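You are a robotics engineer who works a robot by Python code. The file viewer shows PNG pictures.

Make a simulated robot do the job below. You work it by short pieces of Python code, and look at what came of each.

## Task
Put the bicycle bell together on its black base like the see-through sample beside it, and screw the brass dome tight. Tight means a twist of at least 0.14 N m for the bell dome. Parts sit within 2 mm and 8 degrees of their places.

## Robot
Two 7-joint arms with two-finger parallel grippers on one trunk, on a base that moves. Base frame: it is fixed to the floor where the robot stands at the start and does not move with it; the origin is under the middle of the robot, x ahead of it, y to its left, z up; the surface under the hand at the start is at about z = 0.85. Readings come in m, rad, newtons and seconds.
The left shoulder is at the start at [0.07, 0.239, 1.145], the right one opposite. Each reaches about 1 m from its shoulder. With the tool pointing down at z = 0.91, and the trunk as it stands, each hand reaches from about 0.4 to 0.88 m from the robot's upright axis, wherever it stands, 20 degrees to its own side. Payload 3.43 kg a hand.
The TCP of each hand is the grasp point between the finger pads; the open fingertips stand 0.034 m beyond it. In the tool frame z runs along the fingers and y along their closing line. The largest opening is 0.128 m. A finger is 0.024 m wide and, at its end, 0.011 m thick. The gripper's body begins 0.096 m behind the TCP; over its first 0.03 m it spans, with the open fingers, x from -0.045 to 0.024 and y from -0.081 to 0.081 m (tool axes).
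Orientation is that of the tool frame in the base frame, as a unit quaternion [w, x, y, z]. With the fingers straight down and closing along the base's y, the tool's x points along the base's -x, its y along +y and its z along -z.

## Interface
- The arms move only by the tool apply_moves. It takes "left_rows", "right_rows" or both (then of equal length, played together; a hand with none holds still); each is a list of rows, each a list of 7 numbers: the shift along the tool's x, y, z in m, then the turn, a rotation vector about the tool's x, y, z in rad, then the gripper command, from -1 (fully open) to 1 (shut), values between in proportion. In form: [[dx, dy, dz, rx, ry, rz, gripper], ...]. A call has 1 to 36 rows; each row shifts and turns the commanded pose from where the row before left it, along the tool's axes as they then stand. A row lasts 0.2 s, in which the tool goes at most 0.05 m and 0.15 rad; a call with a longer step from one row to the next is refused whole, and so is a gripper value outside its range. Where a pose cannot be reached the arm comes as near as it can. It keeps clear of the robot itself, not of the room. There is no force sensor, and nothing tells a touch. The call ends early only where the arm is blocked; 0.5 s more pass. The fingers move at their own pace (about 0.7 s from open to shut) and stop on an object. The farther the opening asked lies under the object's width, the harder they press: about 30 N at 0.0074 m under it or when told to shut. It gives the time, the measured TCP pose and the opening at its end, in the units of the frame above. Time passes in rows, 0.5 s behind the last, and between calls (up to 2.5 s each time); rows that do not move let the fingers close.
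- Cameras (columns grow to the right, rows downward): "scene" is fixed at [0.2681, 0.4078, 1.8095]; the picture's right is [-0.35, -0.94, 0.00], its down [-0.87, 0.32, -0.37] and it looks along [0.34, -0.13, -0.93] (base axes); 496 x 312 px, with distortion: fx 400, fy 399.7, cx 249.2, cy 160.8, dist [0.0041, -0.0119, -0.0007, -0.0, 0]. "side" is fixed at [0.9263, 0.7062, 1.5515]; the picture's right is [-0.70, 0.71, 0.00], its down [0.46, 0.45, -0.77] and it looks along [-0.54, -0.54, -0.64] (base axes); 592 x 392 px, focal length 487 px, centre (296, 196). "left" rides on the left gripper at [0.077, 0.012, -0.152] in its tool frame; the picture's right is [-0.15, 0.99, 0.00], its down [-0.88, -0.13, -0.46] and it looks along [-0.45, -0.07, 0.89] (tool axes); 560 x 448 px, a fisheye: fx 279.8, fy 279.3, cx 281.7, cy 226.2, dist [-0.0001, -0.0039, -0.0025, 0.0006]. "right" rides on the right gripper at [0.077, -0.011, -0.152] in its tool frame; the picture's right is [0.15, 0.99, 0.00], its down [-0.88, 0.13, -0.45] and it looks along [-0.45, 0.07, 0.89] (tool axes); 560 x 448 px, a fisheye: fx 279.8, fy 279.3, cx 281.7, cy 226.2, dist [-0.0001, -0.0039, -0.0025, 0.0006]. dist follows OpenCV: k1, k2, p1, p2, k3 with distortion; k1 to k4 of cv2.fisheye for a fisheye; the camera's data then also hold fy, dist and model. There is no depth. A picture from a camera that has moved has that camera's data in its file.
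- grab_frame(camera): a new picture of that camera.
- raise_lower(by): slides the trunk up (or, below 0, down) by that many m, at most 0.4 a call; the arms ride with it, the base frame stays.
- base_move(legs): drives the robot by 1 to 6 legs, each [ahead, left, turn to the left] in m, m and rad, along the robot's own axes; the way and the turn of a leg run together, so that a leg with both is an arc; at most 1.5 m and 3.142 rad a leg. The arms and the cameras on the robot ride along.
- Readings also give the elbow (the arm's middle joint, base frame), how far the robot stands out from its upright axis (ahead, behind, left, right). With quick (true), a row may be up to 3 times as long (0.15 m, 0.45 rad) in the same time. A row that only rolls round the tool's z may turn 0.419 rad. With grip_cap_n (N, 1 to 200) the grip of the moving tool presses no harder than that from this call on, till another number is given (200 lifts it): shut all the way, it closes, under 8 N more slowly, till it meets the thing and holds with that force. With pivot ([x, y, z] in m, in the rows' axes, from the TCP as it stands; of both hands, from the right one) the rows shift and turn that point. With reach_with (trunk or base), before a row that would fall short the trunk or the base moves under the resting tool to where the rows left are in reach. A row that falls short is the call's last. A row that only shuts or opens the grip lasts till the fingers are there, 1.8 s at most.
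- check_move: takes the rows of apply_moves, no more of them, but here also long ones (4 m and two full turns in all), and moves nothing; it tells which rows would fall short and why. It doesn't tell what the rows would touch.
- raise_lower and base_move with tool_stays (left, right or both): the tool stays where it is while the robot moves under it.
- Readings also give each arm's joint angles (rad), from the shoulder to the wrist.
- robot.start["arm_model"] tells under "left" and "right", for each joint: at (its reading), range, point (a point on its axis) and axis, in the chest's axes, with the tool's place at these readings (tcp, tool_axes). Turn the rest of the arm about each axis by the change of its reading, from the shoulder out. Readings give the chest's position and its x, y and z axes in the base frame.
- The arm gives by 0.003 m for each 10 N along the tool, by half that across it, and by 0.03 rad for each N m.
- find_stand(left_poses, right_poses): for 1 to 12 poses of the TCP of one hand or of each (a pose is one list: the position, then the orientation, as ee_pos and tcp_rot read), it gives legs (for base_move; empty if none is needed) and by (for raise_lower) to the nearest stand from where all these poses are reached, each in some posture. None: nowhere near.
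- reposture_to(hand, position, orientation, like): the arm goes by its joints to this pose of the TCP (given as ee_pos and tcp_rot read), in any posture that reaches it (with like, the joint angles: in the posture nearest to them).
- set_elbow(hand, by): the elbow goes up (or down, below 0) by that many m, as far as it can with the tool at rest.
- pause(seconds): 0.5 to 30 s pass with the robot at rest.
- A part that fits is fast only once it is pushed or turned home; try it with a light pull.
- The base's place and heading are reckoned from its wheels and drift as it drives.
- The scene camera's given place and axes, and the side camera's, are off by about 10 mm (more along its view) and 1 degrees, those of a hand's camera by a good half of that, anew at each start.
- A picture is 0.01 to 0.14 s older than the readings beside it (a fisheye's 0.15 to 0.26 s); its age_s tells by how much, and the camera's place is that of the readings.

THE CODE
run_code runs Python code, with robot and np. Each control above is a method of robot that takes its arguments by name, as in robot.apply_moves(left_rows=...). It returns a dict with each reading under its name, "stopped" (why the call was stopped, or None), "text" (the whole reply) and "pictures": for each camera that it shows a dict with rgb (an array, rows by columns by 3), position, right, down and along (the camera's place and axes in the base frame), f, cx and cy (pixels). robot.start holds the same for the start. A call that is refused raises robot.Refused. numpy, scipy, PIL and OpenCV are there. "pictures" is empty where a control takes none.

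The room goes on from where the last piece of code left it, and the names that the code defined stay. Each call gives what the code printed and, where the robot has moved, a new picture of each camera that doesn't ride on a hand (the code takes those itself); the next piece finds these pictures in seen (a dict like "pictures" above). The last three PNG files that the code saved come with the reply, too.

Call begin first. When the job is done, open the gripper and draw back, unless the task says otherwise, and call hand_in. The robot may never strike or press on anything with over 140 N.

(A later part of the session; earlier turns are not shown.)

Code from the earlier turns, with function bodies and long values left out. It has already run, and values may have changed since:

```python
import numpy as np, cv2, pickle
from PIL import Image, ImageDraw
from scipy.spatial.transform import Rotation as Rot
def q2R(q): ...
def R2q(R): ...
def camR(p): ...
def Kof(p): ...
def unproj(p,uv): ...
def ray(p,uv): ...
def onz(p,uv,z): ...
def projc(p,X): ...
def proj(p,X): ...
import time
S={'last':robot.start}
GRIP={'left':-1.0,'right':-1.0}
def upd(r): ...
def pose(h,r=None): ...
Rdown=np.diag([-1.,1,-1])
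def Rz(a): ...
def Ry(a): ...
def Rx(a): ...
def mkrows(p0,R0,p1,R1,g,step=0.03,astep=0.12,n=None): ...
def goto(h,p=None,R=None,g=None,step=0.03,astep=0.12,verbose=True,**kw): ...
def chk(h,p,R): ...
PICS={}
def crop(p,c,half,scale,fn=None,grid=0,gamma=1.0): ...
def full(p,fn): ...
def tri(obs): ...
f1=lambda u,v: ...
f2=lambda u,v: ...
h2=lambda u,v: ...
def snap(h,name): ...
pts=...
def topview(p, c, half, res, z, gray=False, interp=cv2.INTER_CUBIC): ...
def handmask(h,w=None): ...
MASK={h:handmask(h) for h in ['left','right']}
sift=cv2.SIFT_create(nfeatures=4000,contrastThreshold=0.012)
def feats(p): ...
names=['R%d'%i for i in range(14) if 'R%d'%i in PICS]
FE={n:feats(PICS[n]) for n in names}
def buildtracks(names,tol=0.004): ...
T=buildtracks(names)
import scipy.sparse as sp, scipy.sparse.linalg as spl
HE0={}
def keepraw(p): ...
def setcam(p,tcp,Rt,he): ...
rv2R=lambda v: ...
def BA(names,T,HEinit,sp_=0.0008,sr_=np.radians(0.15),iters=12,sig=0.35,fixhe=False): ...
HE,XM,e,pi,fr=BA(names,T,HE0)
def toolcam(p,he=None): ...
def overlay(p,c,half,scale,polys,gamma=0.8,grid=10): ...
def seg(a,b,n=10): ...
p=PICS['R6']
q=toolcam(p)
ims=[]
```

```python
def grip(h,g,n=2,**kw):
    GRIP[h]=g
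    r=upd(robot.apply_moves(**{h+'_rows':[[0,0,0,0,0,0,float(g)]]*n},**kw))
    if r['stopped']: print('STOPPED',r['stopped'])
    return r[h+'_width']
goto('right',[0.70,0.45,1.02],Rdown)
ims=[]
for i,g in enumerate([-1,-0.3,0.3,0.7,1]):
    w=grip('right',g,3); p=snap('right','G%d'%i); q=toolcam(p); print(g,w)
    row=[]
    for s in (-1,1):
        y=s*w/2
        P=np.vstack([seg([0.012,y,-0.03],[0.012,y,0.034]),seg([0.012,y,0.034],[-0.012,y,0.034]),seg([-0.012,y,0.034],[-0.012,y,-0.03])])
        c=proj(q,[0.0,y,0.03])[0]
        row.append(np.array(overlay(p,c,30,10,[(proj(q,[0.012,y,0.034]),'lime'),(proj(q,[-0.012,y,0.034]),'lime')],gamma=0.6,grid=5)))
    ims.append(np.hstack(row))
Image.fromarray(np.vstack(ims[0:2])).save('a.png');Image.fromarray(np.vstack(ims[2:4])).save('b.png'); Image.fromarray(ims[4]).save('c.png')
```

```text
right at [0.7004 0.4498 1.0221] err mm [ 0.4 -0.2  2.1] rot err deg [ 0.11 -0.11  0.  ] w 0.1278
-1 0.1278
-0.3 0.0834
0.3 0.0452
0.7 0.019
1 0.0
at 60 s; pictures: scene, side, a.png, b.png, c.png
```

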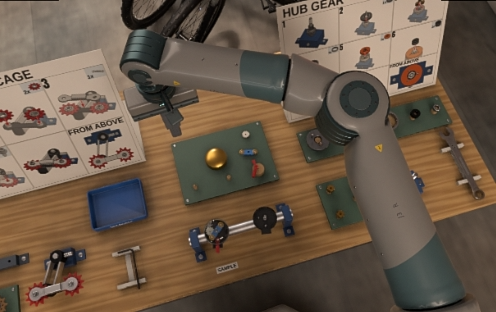

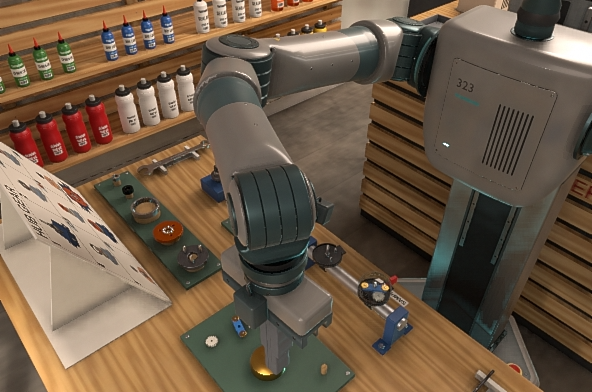

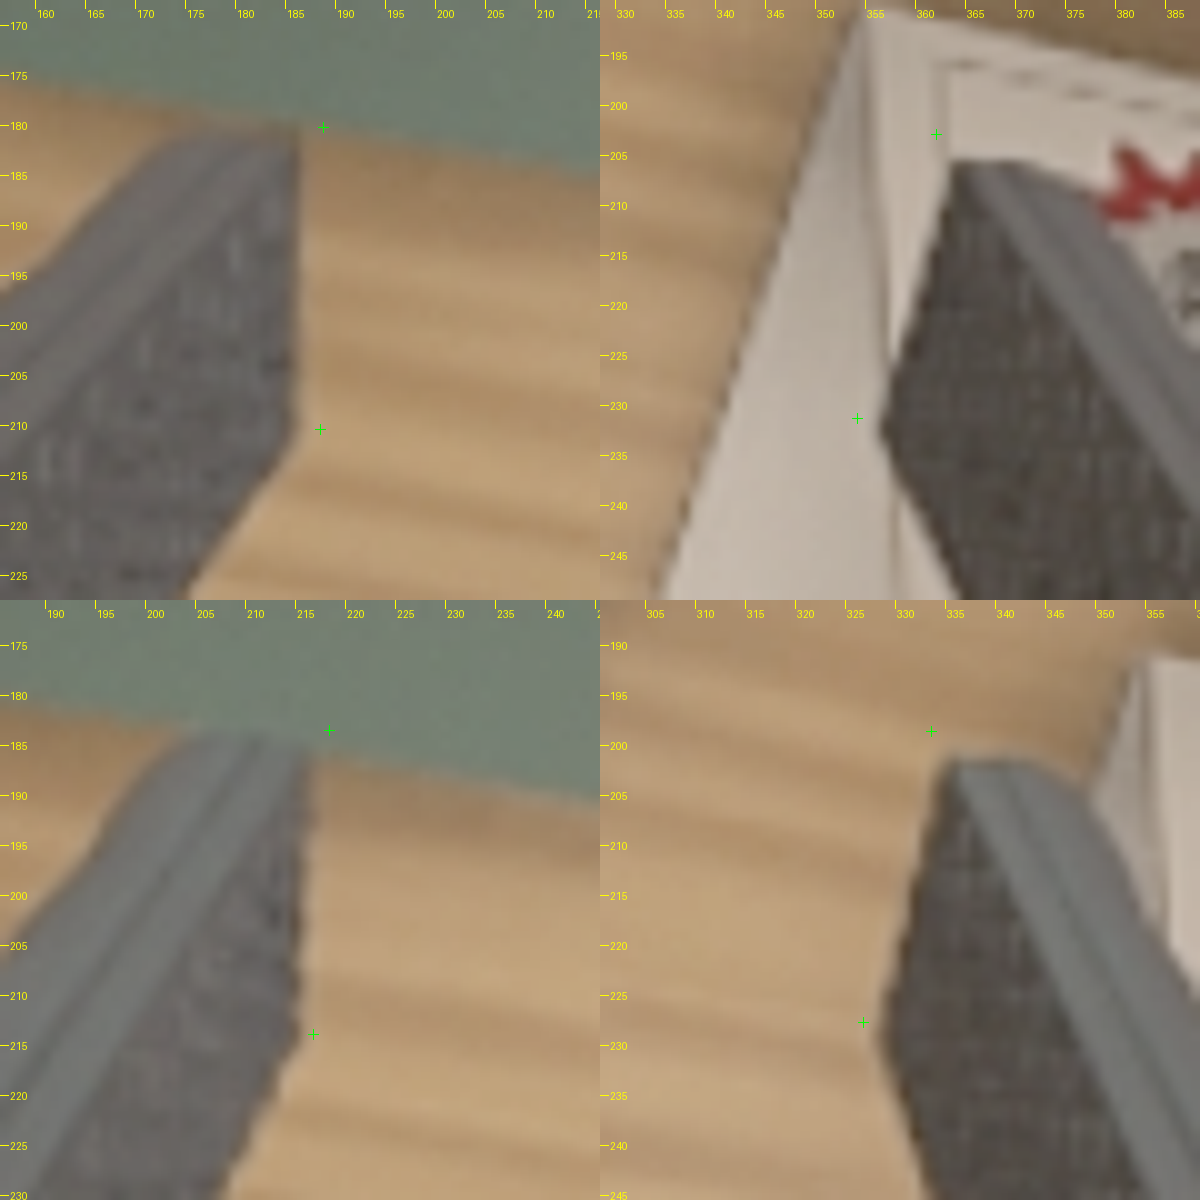

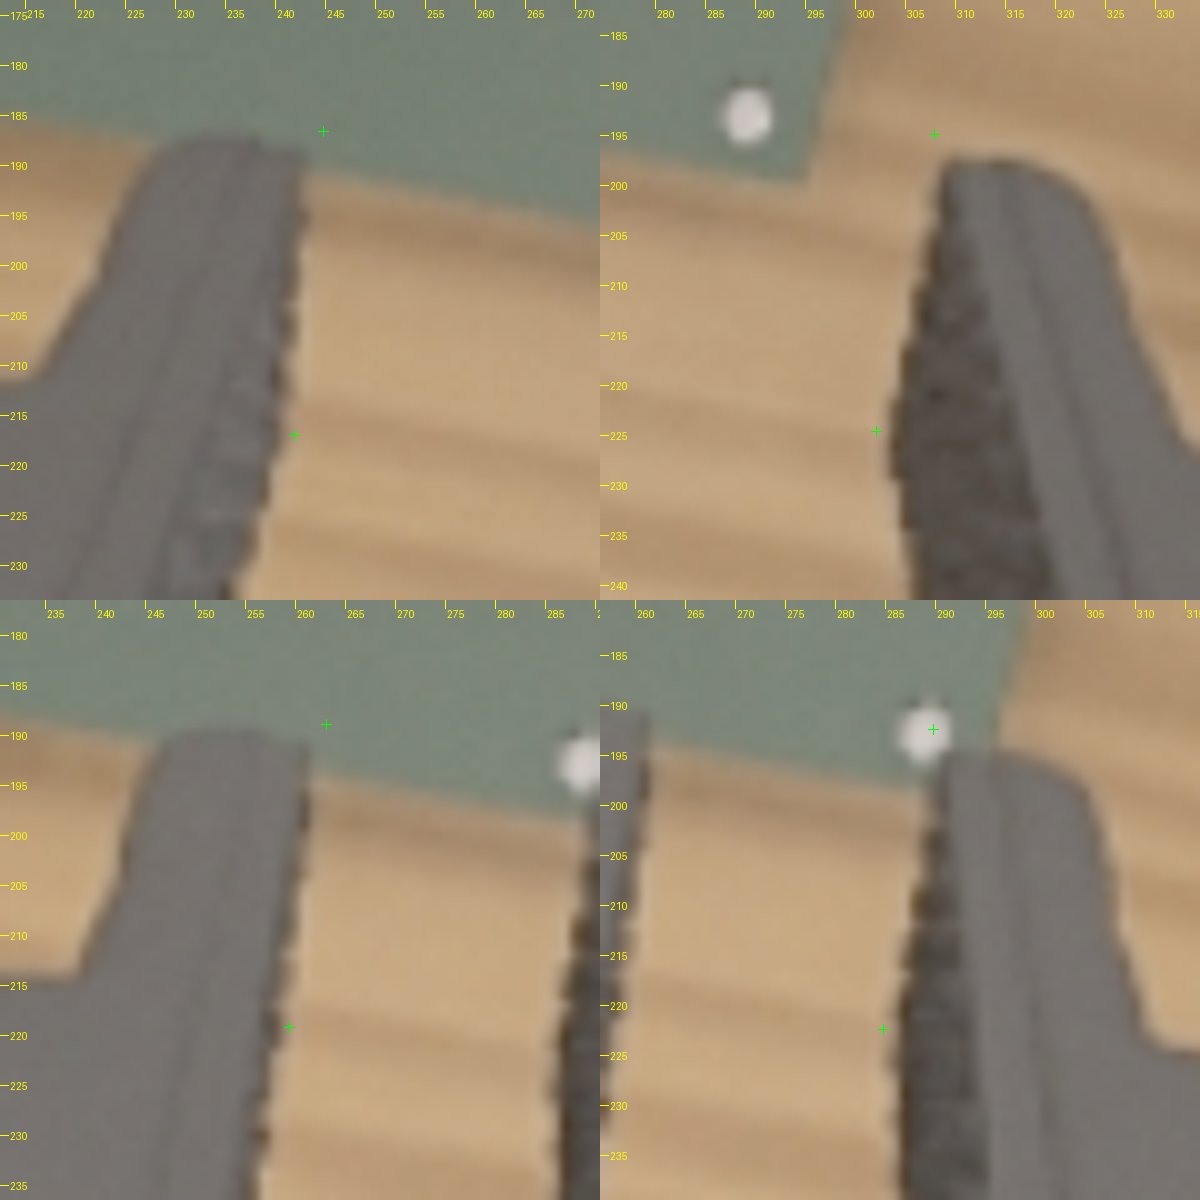

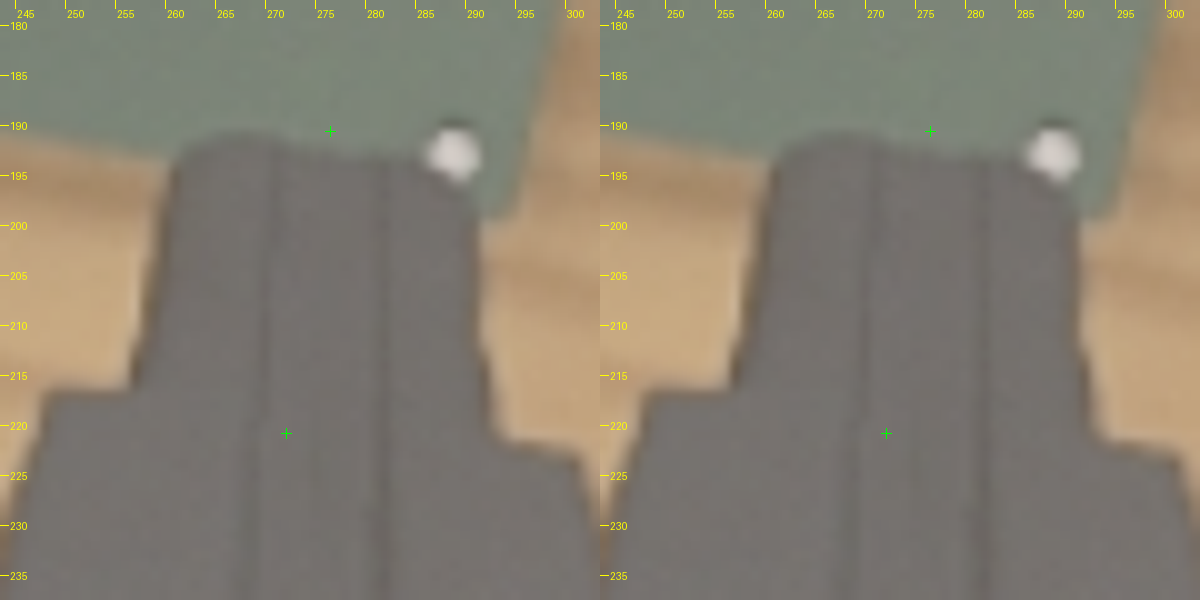

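```python
def tv(p,c,half,res,z,grid=0.01,gamma=0.8,marks=[]):
    if isinstance(p,str): p=PICS[p]
    im,uv,xs,ys=topview(p,c,half,res,z)
    im=Image.fromarray((255*(im/255.)**gamma).astype(np.uint8)); d=ImageDraw.Draw(im)
    for x in np.arange(np.ceil(xs[0]/grid)*grid,xs[-1],grid):
        v=(x-xs[0])/res; d.line([(0,v),(8,v)],fill='yellow'); d.text((10,v-5),'%.3f'%x,fill='yellow')
    for y in np.arange(np.ceil(ys[0]/grid)*grid,ys[-1],grid):
        u=(y-ys[0])/res; d.line([(u,0),(u,8)],fill='yellow'); d.text((u-12,10),'%.3f'%y,fill='yellow')
    for P,col in marks:
        P=np.array(P).reshape(-1,np.array(P).shape[-1]); xy=[((b-ys[0])/res,(a-xs[0])/res) for a,b in P[:,:2]]
        if len(xy)==1:
            x,y=xy[0]; d.line([(x-6,y),(x+6,y)],fill=col); d.line([(x,y-6),(x,y+6)],fill=col)
        else: d.line(xy,fill=col)
    return im
tv('R0',(0.68,0.33),(0.38,0.55),0.0008,0.852,grid=0.05).save('a.png')
print(S['last']['text'])
```

```text
t: 59.8
left_ee_pos: [0.4696, 0.917, 1.2299]
left_tcp_rot: [-0.001, 0.0, 1.0, 0.001]
left_width: 0.1278
left_joint angles: [-0.033, 2.311, 0.195, 1.702, 2.318, -1.595, 0.234]
left_elbow: [0.1352, 0.9679, 1.4374]
right_ee_pos: [0.7003, 0.4518, 1.0216]
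right_tcp_rot: [0.0, 0.0, 1.0, 0.0]
right_width: 0.0
right_joint angles: [1.772, 0.096, -1.597, 1.176, -1.386, 1.637, -2.059]
right_elbow: [0.5057, 0.1702, 1.2309]
right joints allow a turn about the tool's z of: [5.411, -0.873]
trunk travel left (down, up): [-0.626, 0.314]
robot x, y, heading: [0.0204, 0.4178, -0.002]
stands out: [0.733, 0.299, 0.636, 0.318]
chest position: [0.0232, 0.42, 1.1461]
chest axes: [[1.0, -0.0031, -0.0037], [0.0031, 1.0, -0.0018], [0.0037, 0.0018, 1.0]]
at 60 s; pictures: a.png
```

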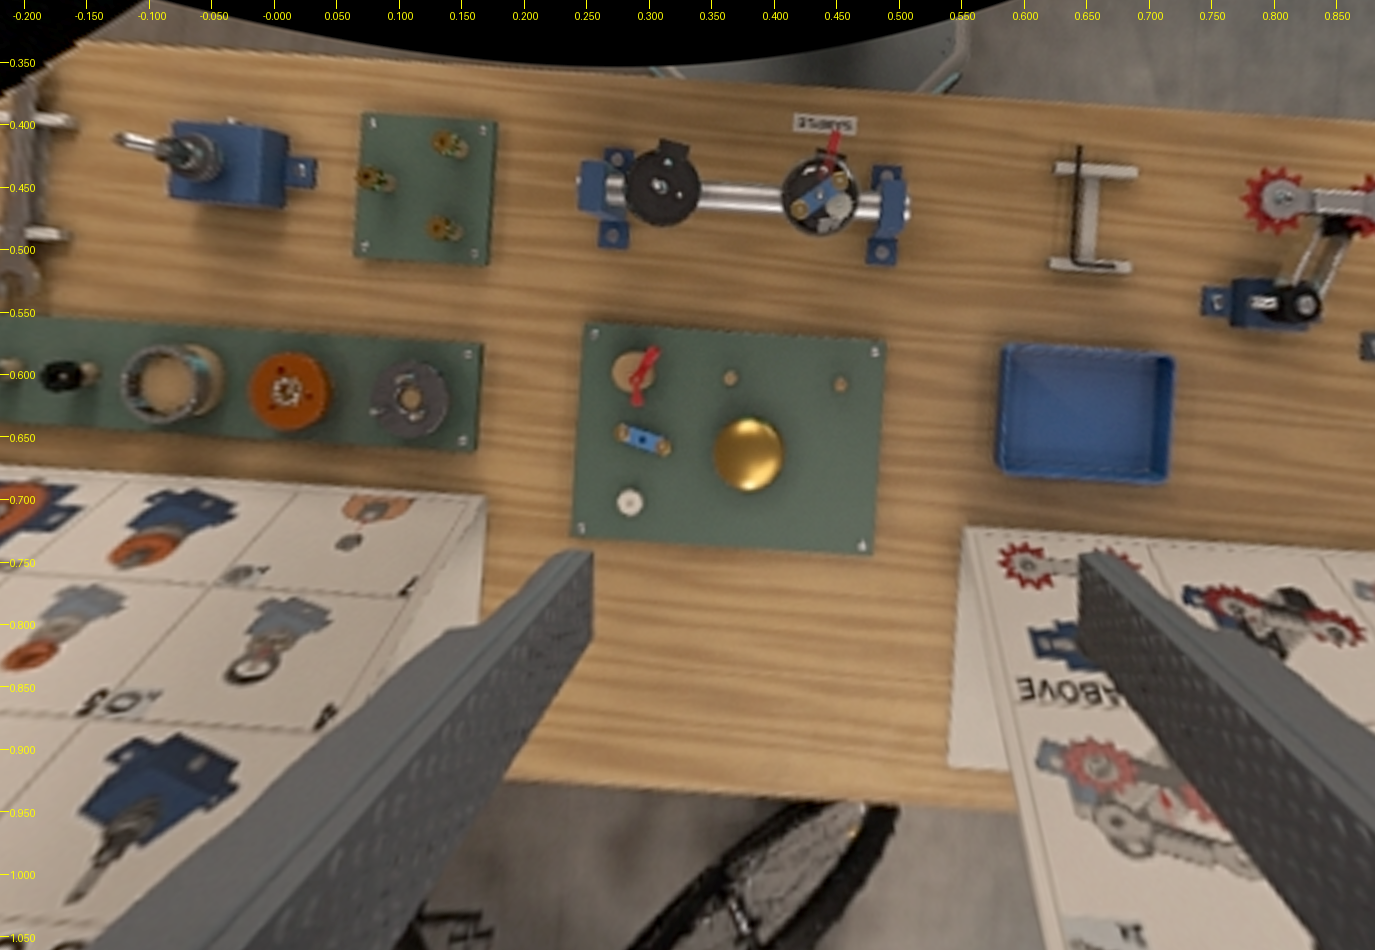

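```python
def campose(h,C,az,tilt,roll=0):
    R=Rz(az)@Ry(-tilt)@Rdown@Rz(roll); return np.array(C)-R@HE[h][0],R
goto('right',[0.56,0.33,1.10],Rdown)
pp,R=campose('right',[0.54,0.19,1.10],90,60); print(pp)
print(chk('right',pp,R))
pp,R=campose('right',[0.54,0.19,0.975],90,60); print(pp)
print(chk('right',pp,R))
pp,R=campose('right',[0.54,0.19,0.975],60,60); print(pp)
print(chk('right',pp,R))
pp,R=campose('left',[0.54,0.55,0.975],-90,60); print(pp)
print(chk('left',pp,R))
```

```text
right at [0.5579 0.3318 1.1001] err mm [-2.1  1.8  0.1] rot err deg [ 0.11 -0.11  0.  ] w 0.0
[0.5333 0.3615 1.0912]
right hand would fall short: row 11, 12 (row 11: joint 7 at its end (1 is at the shoulder); short by 0.004 m and 0.175 rad; another posture of the arm reaches the last pose; with reach_with the robot looks for a place from which the rows are in reach)
[0.5333 0.3615 0.9662]
right hand would fall short: row 10, 11, 12 (row 10: joint 7 at its end (1 is at the shoulder); short by 0.008 m and 0.105 rad; another posture of the arm reaches the last pose; with reach_with the robot looks for a place from which the rows are in reach)
[0.62   0.3418 0.9662]
every row is in reach
[0.5274 0.3783 0.9664]
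left hand would fall short: row 12 (row 12: joint 1, 2, 5 at its end (1 is at the shoulder); short by 0.024 m and 0.07 rad; another posture of the arm reaches the last pose; with reach_with the robot looks for a place from which the rows are in reach)
at 62 s; pictures: scene, side
```

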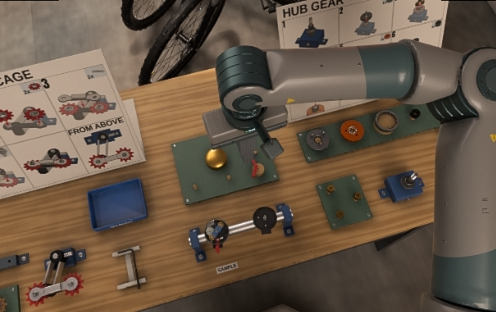

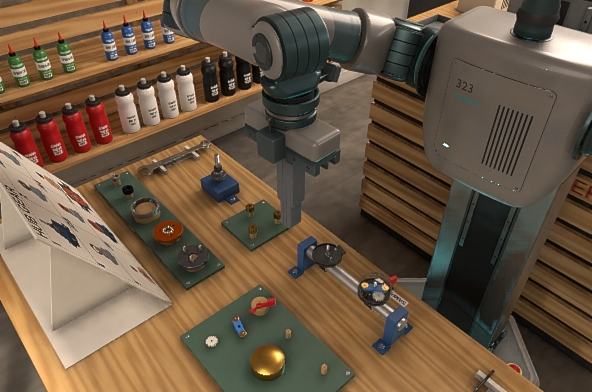

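```python
def fk(h,r=None):
    r=r or S['last']; m=robot.start['arm_model'][h]; q=np.array(r[h+'_joint angles'])-m['at']
    R=np.eye(3);t=np.zeros(3);P=[]
    for a,pt,dq in zip(m['axis'],m['point'],q):
        P.append(R@np.array(pt)+t); Ri=rv2R(np.array(a)/np.linalg.norm(a)*dq); t=t+R@(np.array(pt)-Ri@pt); R=R@Ri
    P.append(R@np.array(m['tcp'])+t)
    C=np.array(r['chest axes']).T
    return np.array(P)@C.T+r['chest position']
pp,R=campose('right',[0.51,0.19,1.10],65,60); print(chk('right',pp,R))
r=goto('right',pp,R); print(fk('right')[3:],r['right_joint angles'])
snap('right','R14'); full('R14','a.png')
```

```text
every row is in reach
right at [0.577  0.3497 1.0923] err mm [0.6 1.5 1.1] rot err deg [-0.04 -0.02 -0.1 ] w 0.0
[[ 0.3691 -0.1481  1.1377]
 [ 0.4271 -0.0552  1.1635]
 [ 0.4844  0.1612  1.211 ]
 [ 0.5049  0.2043  1.1838]
 [ 0.5722  0.3463  1.0939]] [1.494, 0.925, -1.281, 2.236, -1.7, 0.75, -2.88]
at 65 s; pictures: scene, side, a.png
```

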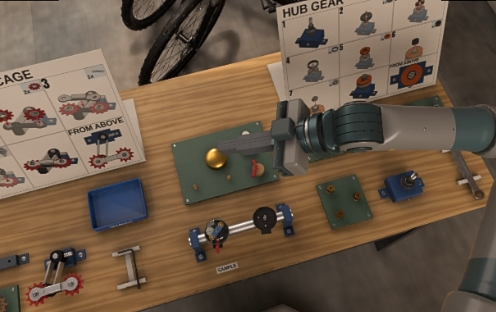

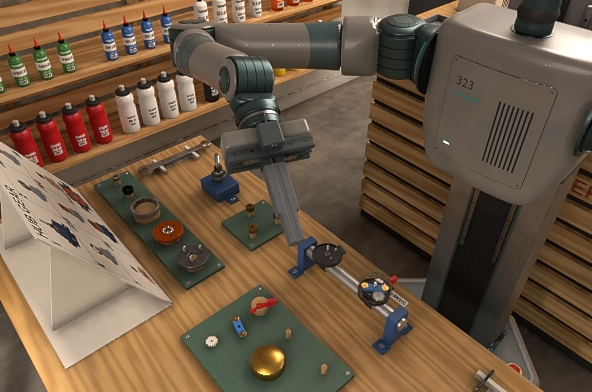

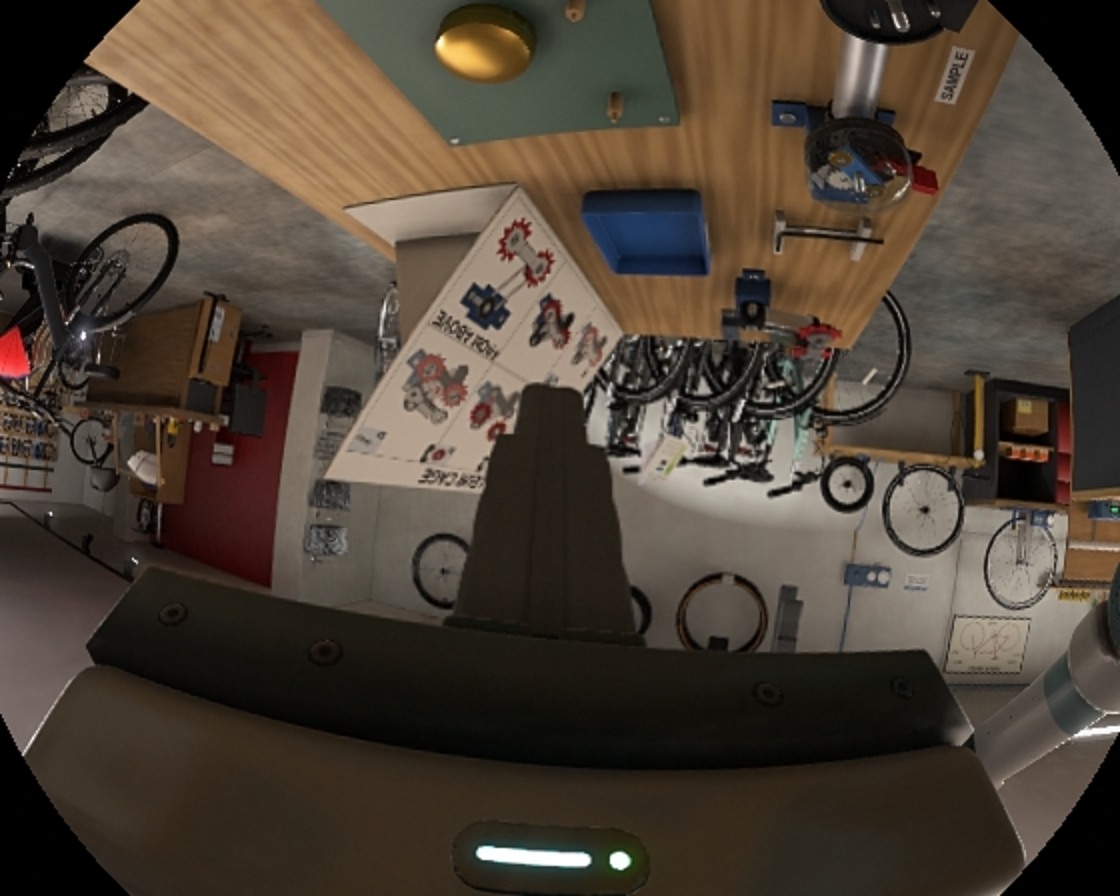

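```python
r=upd(robot.set_elbow(hand='right',by=0.15)); print(fk('right')[3:],r['right_joint angles'],r['right_ee_pos'])
pp,R=campose('right',[0.51,0.19,1.03],65,60); print(chk('right',pp,R))
r=goto('right',pp,R,step=0.02); print(fk('right')[3:],r['right_joint angles'])
snap('right','R15'); full('R15','a.png')
```

```text
[[ 0.3463 -0.1397  1.2808]
 [ 0.4113 -0.0496  1.2632]
 [ 0.4846  0.1609  1.2109]
 [ 0.5047  0.204   1.1836]
 [ 0.5706  0.3465  1.0935]] [2.086, 0.892, -2.039, 2.232, -1.639, 0.304, -2.819] [0.5767, 0.3498, 1.0918]
every row is in reach
right at [0.5785 0.3476 1.0231] err mm [ 2.1 -0.6  1.9] rot err deg [ 0.09 -0.07  0.27] w 0.0
[[ 0.365  -0.1447  1.224 ]
 [ 0.4256 -0.0535  1.1984]
 [ 0.4879  0.1593  1.1413]
 [ 0.508   0.2025  1.114 ]
 [ 0.5739  0.3451  1.0242]] [1.874, 0.908, -1.991, 2.241, -1.983, 0.3, -2.637]
at 68 s; pictures: scene, side, a.png
```

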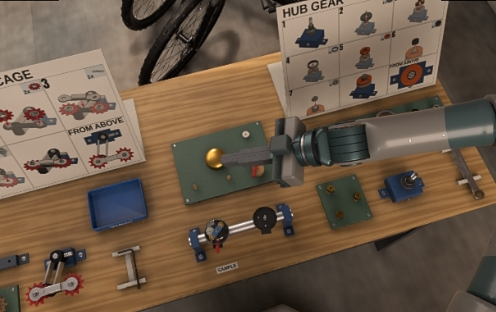

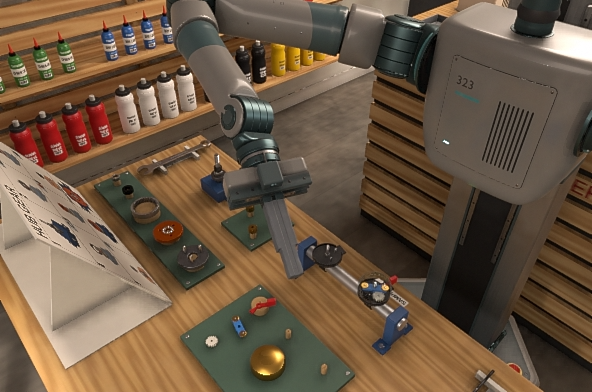

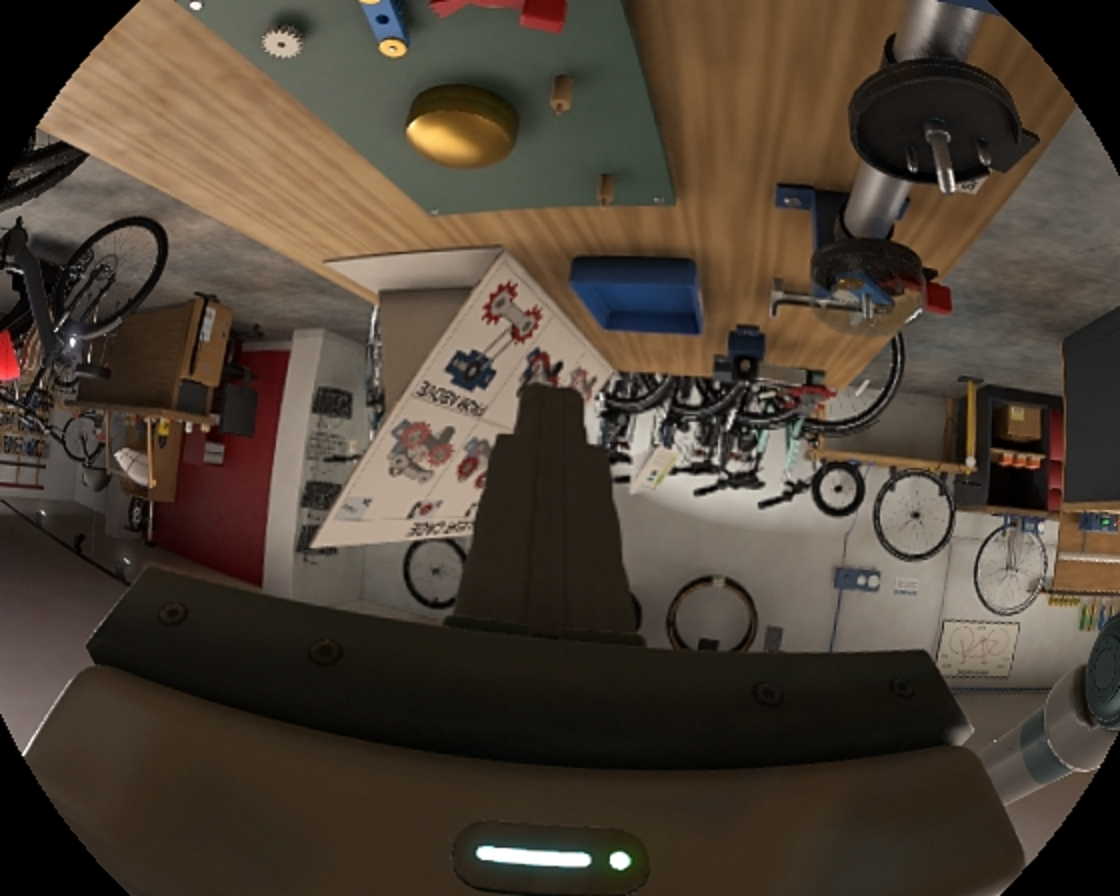

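```python
def sideview(p,C,half,res,gamma=0.7,grid=0.005,marks=[],hz=None):
    # vertical plane through C facing the camera; up=+z
    if isinstance(p,str): p=PICS[p]
    C=np.array(C,float); d=C-p['position']; d[2]=0; d/=np.linalg.norm(d); rt=np.array([d[1],-d[0],0])
    if np.isscalar(half): half=(half,half)
    a=(np.arange(int(round(2*half[0]/res)))+.5)*res-half[0]; b=-((np.arange(int(round(2*half[1]/res)))+.5)*res-half[1])
    A,B=np.meshgrid(a,b); P=C+A.reshape(-1,1)*rt+B.reshape(-1,1)*[0,0,1]
    uv=proj(p,P).astype(np.float32).reshape(len(b),len(a),2)
    im=cv2.remap(p['rgb'],uv[...,0],uv[...,1],cv2.INTER_CUBIC); im=Image.fromarray((255*(im/255.)**gamma).astype(np.uint8)); dr=ImageDraw.Draw(im)
    for z in np.arange(np.ceil((C[2]+b[-1])/grid)*grid,C[2]+b[0],grid):
        v=(C[2]+b[0]-z)/res; dr.line([(0,v),(8,v)],fill='yellow'); dr.text((10,v-5),'%.3f'%z,fill='yellow')
    for s in np.arange(np.ceil(a[0]/grid)*grid,a[-1],grid):
        u=(s-a[0])/res; dr.line([(u,0),(u,8)],fill='yellow'); dr.text((u-6,10),'%.0f'%(s*1e3),fill='yellow')
    for Q,col in marks:
        Q=np.array(Q,float).reshape(-1,3); o=p['position']; t=((C-o)@d)/((Q-o)@d); Q=o+(Q-o)*t[:,None]
        xy=[(((q-C)@rt-a[0])/res,(C[2]+b[0]-q[2])/res) for q in Q]
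        if len(xy)==1:
            x,y=xy[0]; dr.line([(x-6,y),(x+6,y)],fill=col); dr.line([(x,y-6),(x,y+6)],fill=col)
        else: dr.line(xy,fill=col)
    return im
def vst(*ims): 
    w=max(i.size[0] for i in ims); o=Image.new('RGB',(w,sum(i.size[1] for i in ims))); y=0
    for i in ims: o.paste(i,(0,y)); y+=i.size[1]
    return o
def hst(*ims): 
    h=max(i.size[1] for i in ims); o=Image.new('RGB',(sum(i.size[0] for i in ims),h)); x=0
    for i in ims: o.paste(i,(x,0)); x+=i.size[0]
    return o
pp,R=campose('right',[0.51,0.19,0.95],65,60); print(chk('right',pp,R))
r=goto('right',pp,R,step=0.015); print(fk('right')[3:],r['right_joint angles'])
p=snap('right','R16'); full('R16','a.png'); keepraw(p); setcam(p,*p['raw'],HE['right'])
vst(sideview(p,[0.463,0.3255,0.93],(0.05,0.025),0.00008,gamma=0.55),sideview(p,[0.47,0.4355,0.93],(0.05,0.025),0.00008,gamma=0.55)).save('b.png')
vst(sideview(p,[0.598,0.293,0.878],(0.04,0.022),0.00008),hst(sideview(p,[0.65,0.298,0.868],(0.025,0.018),0.00008),sideview(p,[0.697,0.289,0.868],(0.018,0.018),0.00008))).save('c.png')
```

```text
every row is in reach
right at [0.5769 0.3504 0.9429] err mm [0.5 2.2 1.7] rot err deg [ 0.06 -0.1   0.14] w 0.0
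[[ 0.3744 -0.1442  1.1472]
 [ 0.4316 -0.0523  1.1166]
 [ 0.4876  0.1627  1.0615]
 [ 0.5076  0.206   1.0343]
 [ 0.5734  0.3487  0.9445]] [1.62, 0.911, -1.894, 2.217, -2.227, 0.321, -2.571]
at 70 s; pictures: scene, side, a.png, b.png, c.png
```

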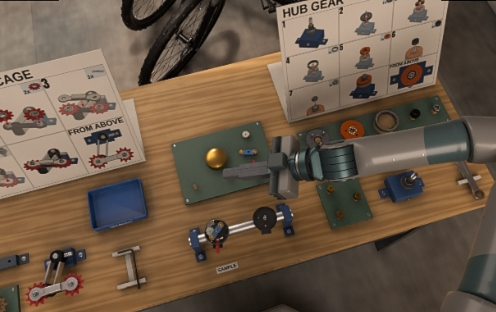

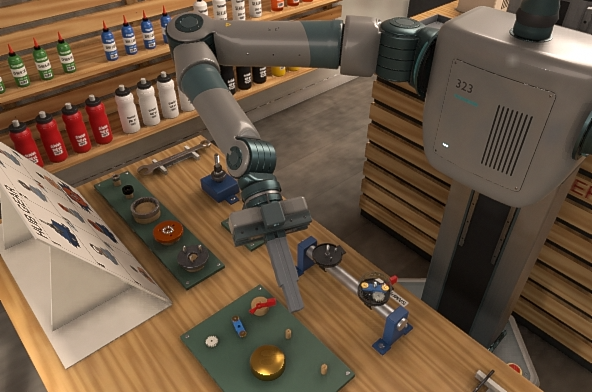

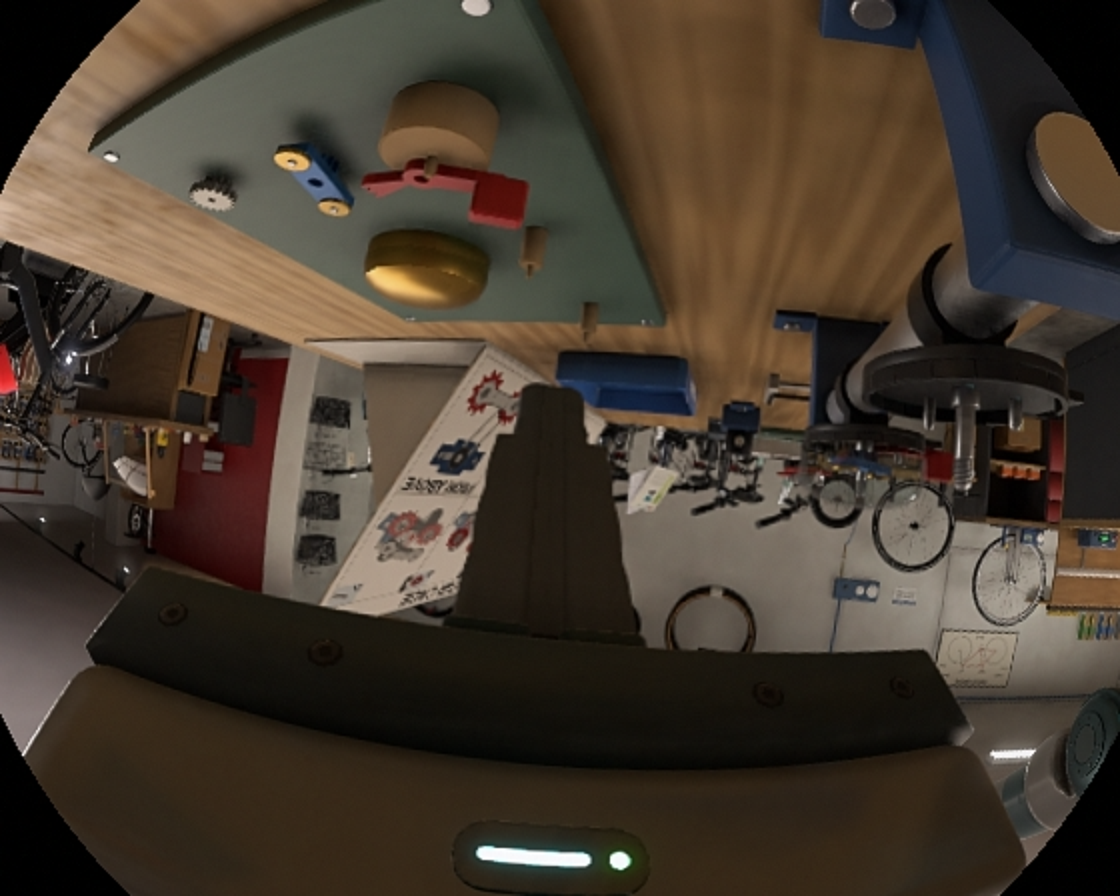

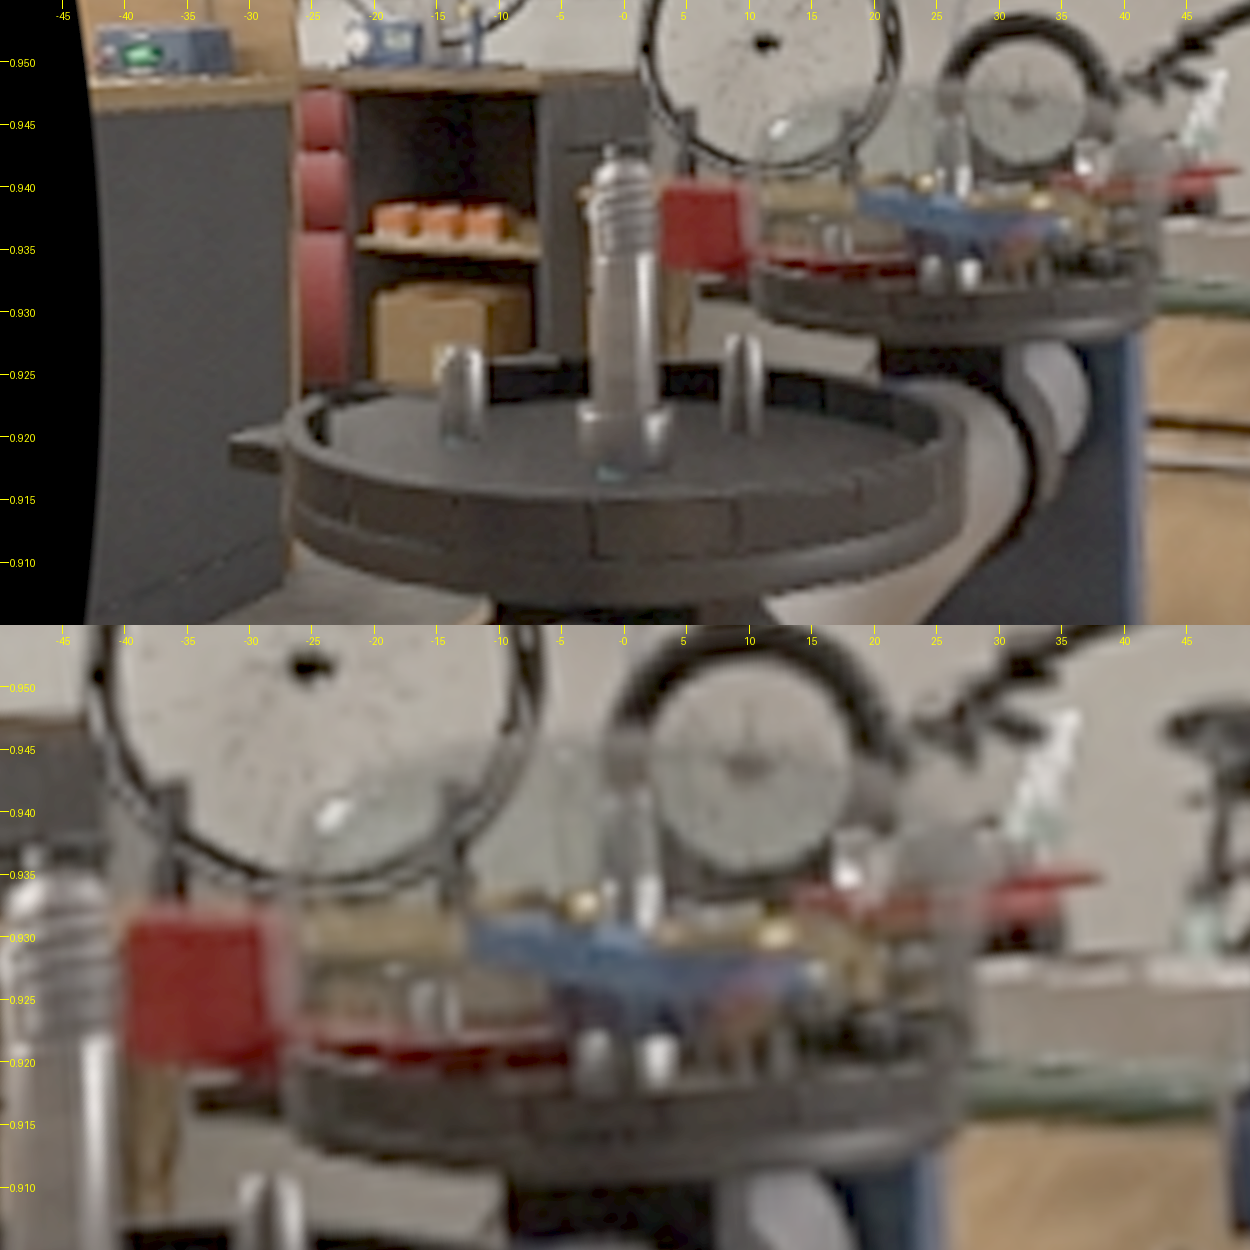

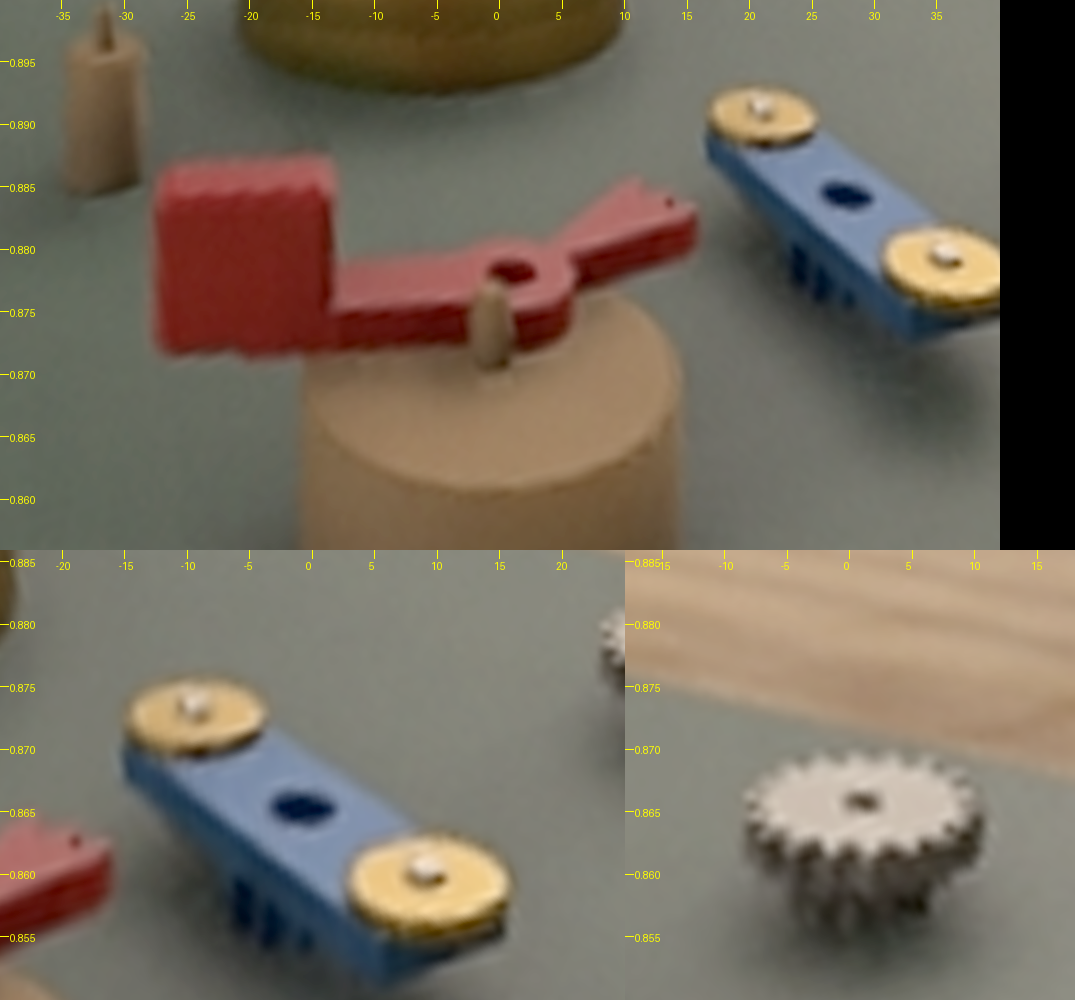

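```python
def gray(p):
    if 'g' not in p: p['g']=cv2.cvtColor(p['rgb'],cv2.COLOR_RGB2GRAY).astype(np.float32)
    return p['g']
def fmask(p):
    if 'mask' in p: return p['mask']
    h=p['hand']; m=MASK[h].copy(); w=p.get('w',0.1278)
    if w<0.12:
        m=np.full((448,560),255,np.uint8)
        body=np.array([(0,540),(150,555),(550,622),(935,635),(1000,720),(1120,760),(1120,896),(0,896)] if h=='right' else [(0,760),(150,660),(185,610),(600,600),(950,530),(1010,630),(1120,700),(1120,896),(0,896)])//2
        cv2.fillPoly(m,[body.astype(np.int32)],0); q=toolcam(p)
        for s in(-1,1):
            P=[[x,s*(w/2+y),z] for x in(-0.016,0.016) for y,z in[(-0.003,0.038),(0.015,0.038),(0.022,0.0),(0.03,-0.09),(-0.003,-0.09)]]
            cv2.fillConvexPoly(m,cv2.convexHull(proj(q,P).astype(np.int32)),0)
        yy,xx=np.mgrid[:448,:560]; m[np.hypot(xx-281.7,yy-226.2)>290]=0; m[:3]=0;m[:,:3]=0;m[:,-3:]=0
    p['mask']=m; return m
def patch(p,X,n,res):
    a=(np.arange(2*n+1)-n)*res; A,B=np.meshgrid(a,a,indexing='ij')
    uv=proj(p,np.c_[X[0]+A.ravel(),X[1]+B.ravel(),np.full(A.size,X[2])]).astype(np.float32).reshape(2*n+1,2*n+1,2)
    ok=cv2.remap(fmask(p),uv[...,0],uv[...,1],cv2.INTER_NEAREST)
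    return cv2.remap(gray(p),uv[...,0],uv[...,1],cv2.INTER_CUBIC),ok
def hp(a): return cv2.GaussianBlur(a,(0,0),1.0)
def match(ref,p,X,n=14,res=0.0004,s=4):
    t,ok=patch(ref,X,n,res)
    if ok.min()==0: return None
    I,ok=patch(p,X,n+s,res)
    if ok[s:-s,s:-s].min()==0: return None
    c=cv2.matchTemplate(hp(I),hp(t),cv2.TM_CCOEFF_NORMED); i,j=np.unravel_index(c.argmax(),c.shape)
    if i in(0,2*s) or j in(0,2*s): return None
    g=np.array([c[i+1,j]-c[i-1,j],c[i,j+1]-c[i,j-1]])/2
    hxy=(c[i+1,j+1]+c[i-1,j-1]-c[i+1,j-1]-c[i-1,j+1])/4
    H=np.array([[c[i+1,j]+c[i-1,j]-2*c[i,j],hxy],[hxy,c[i,j+1]+c[i,j-1]-2*c[i,j]]])
    ev=np.linalg.eigvalsh(-H)
    if ev[0]<0.004: return None
    d=-np.linalg.solve(H,g)
    if np.abs(d).max()>1: return None
    Y=X+np.r_[(np.array([i,j])-s+d)*res,0]
    return proj(p,Y)[0],c[i,j]
movable=[((0.595,0.297),0.035),((0.65,0.298),0.03),((0.697,0.289),0.018),((0.66,0.379),0.04),((0.47,0.4355),0.034),((0.463,0.3255),0.024)]
cands=[]
t0=time.time()
for rn in ['R4','R3','R6','R1','R2','R13','R9']:
    p=PICS[rn]; m=cv2.erode(fmask(p),np.ones((15,15),np.uint8))
    cs=cv2.goodFeaturesToTrack(gray(p),250,0.002,7,mask=m,blockSize=5).reshape(-1,2)
    others=[PICS[n] for n in names if n!=rn and n!='R0']
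    for uv in cs:
        X=onz(p,uv,0.86)
        if not(0.35<X[0]<0.78 and 0.0<X[1]<0.75): continue
        zs=np.arange(0.848,0.935,0.002); Xs=np.array([onz(p,uv,z) for z in zs])
        a=(np.arange(9)-4)*0.0013; A,B=np.meshgrid(a,a); off=np.c_[A.ravel(),B.ravel(),np.zeros(81)]
        P=(Xs[:,None]+off[None]).reshape(-1,3)
        def samp(q):
            u=proj(q,P).astype(np.float32).reshape(len(zs),81,2); v=cv2.remap(gray(q),u[...,0],u[...,1],cv2.INTER_LINEAR); ok=cv2.remap(fmask(q),u[...,0],u[...,1],cv2.INTER_NEAREST).min(1)>0
            v=v-v.mean(1,keepdims=True); return v/(np.linalg.norm(v,axis=1,keepdims=True)+1e-6),ok
        v0,_=samp(p); sc_=[]
        for q in others:
            v,ok=samp(q); sc_.append(np.where(ok,(v*v0).sum(1),0))
        sc_=np.sort(np.array(sc_),0)[-6:].mean(0); k=sc_.argmax(); X=Xs[k]
        if sc_[k]<0.88 or any(np.hypot(*(X[:2]-c))<r for c,r in movable): continue
        if any(np.linalg.norm(X-c[0])<0.005 for c in cands): continue
        cands.append((X,rn,uv.astype(float)))
print(len(cands),time.time()-t0)
def mktracks(cands,names,s=4):
    T=[];C=[]
    for X,rn,uv in cands:
        X=onz(PICS[rn],uv,X[2]); o=[(rn,uv)]
        for n in names:
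            if n==rn: continue
            m=match(PICS[rn],PICS[n],X,s=s)
            if m and m[1]>0.9: o.append((n,m[0]))
        if len(o)>=5: T.append((X,o)); C.append((X,rn,uv))
    return T,C
for it in range(2):
    T2,cands=mktracks(cands,names)
    HE,XM,e,pi,fr=BA(names,T2,HE,sig=0.25,sr_=np.radians(0.25),iters=8)
    cands=[(X,rn,uv) for X,(_,rn,uv) in zip(XM,cands)]
    print(len(T2),len(e),np.percentile(e,[50,80,95]))
tv('R1',(0.57,0.37),(0.23,0.38),0.0006,0.852,grid=0.05,marks=[(onz(PICS['R1'],proj(PICS['R1'],X),0.852),'lime') for X in XM]).save('a.png')
```

```text
218 24.366042613983154
median err 0.15204638504335977 he mm/deg [[ 0.74  5.55 -0.54  0.32  0.02  0.41]
 [ 0.    0.    0.    0.    0.    0.  ]] sd [[0.5044 0.5477 1.48   0.1017 0.1275 0.1581]
 [6.     6.     6.     0.684  0.684  0.684 ]]
83 652 [0.152  0.3019 0.6059]
median err 0.1567678213589054 he mm/deg [[ 0.75  5.56 -0.62  0.32  0.02  0.41]
 [ 0.    0.    0.    0.    0.    0.  ]] sd [[0.5043 0.546  1.4785 0.1016 0.1273 0.1581]
 [6.     6.     6.     0.684  0.684  0.684 ]]
83 659 [0.1568 0.301  0.6054]
at 70 s; pictures: a.png
```

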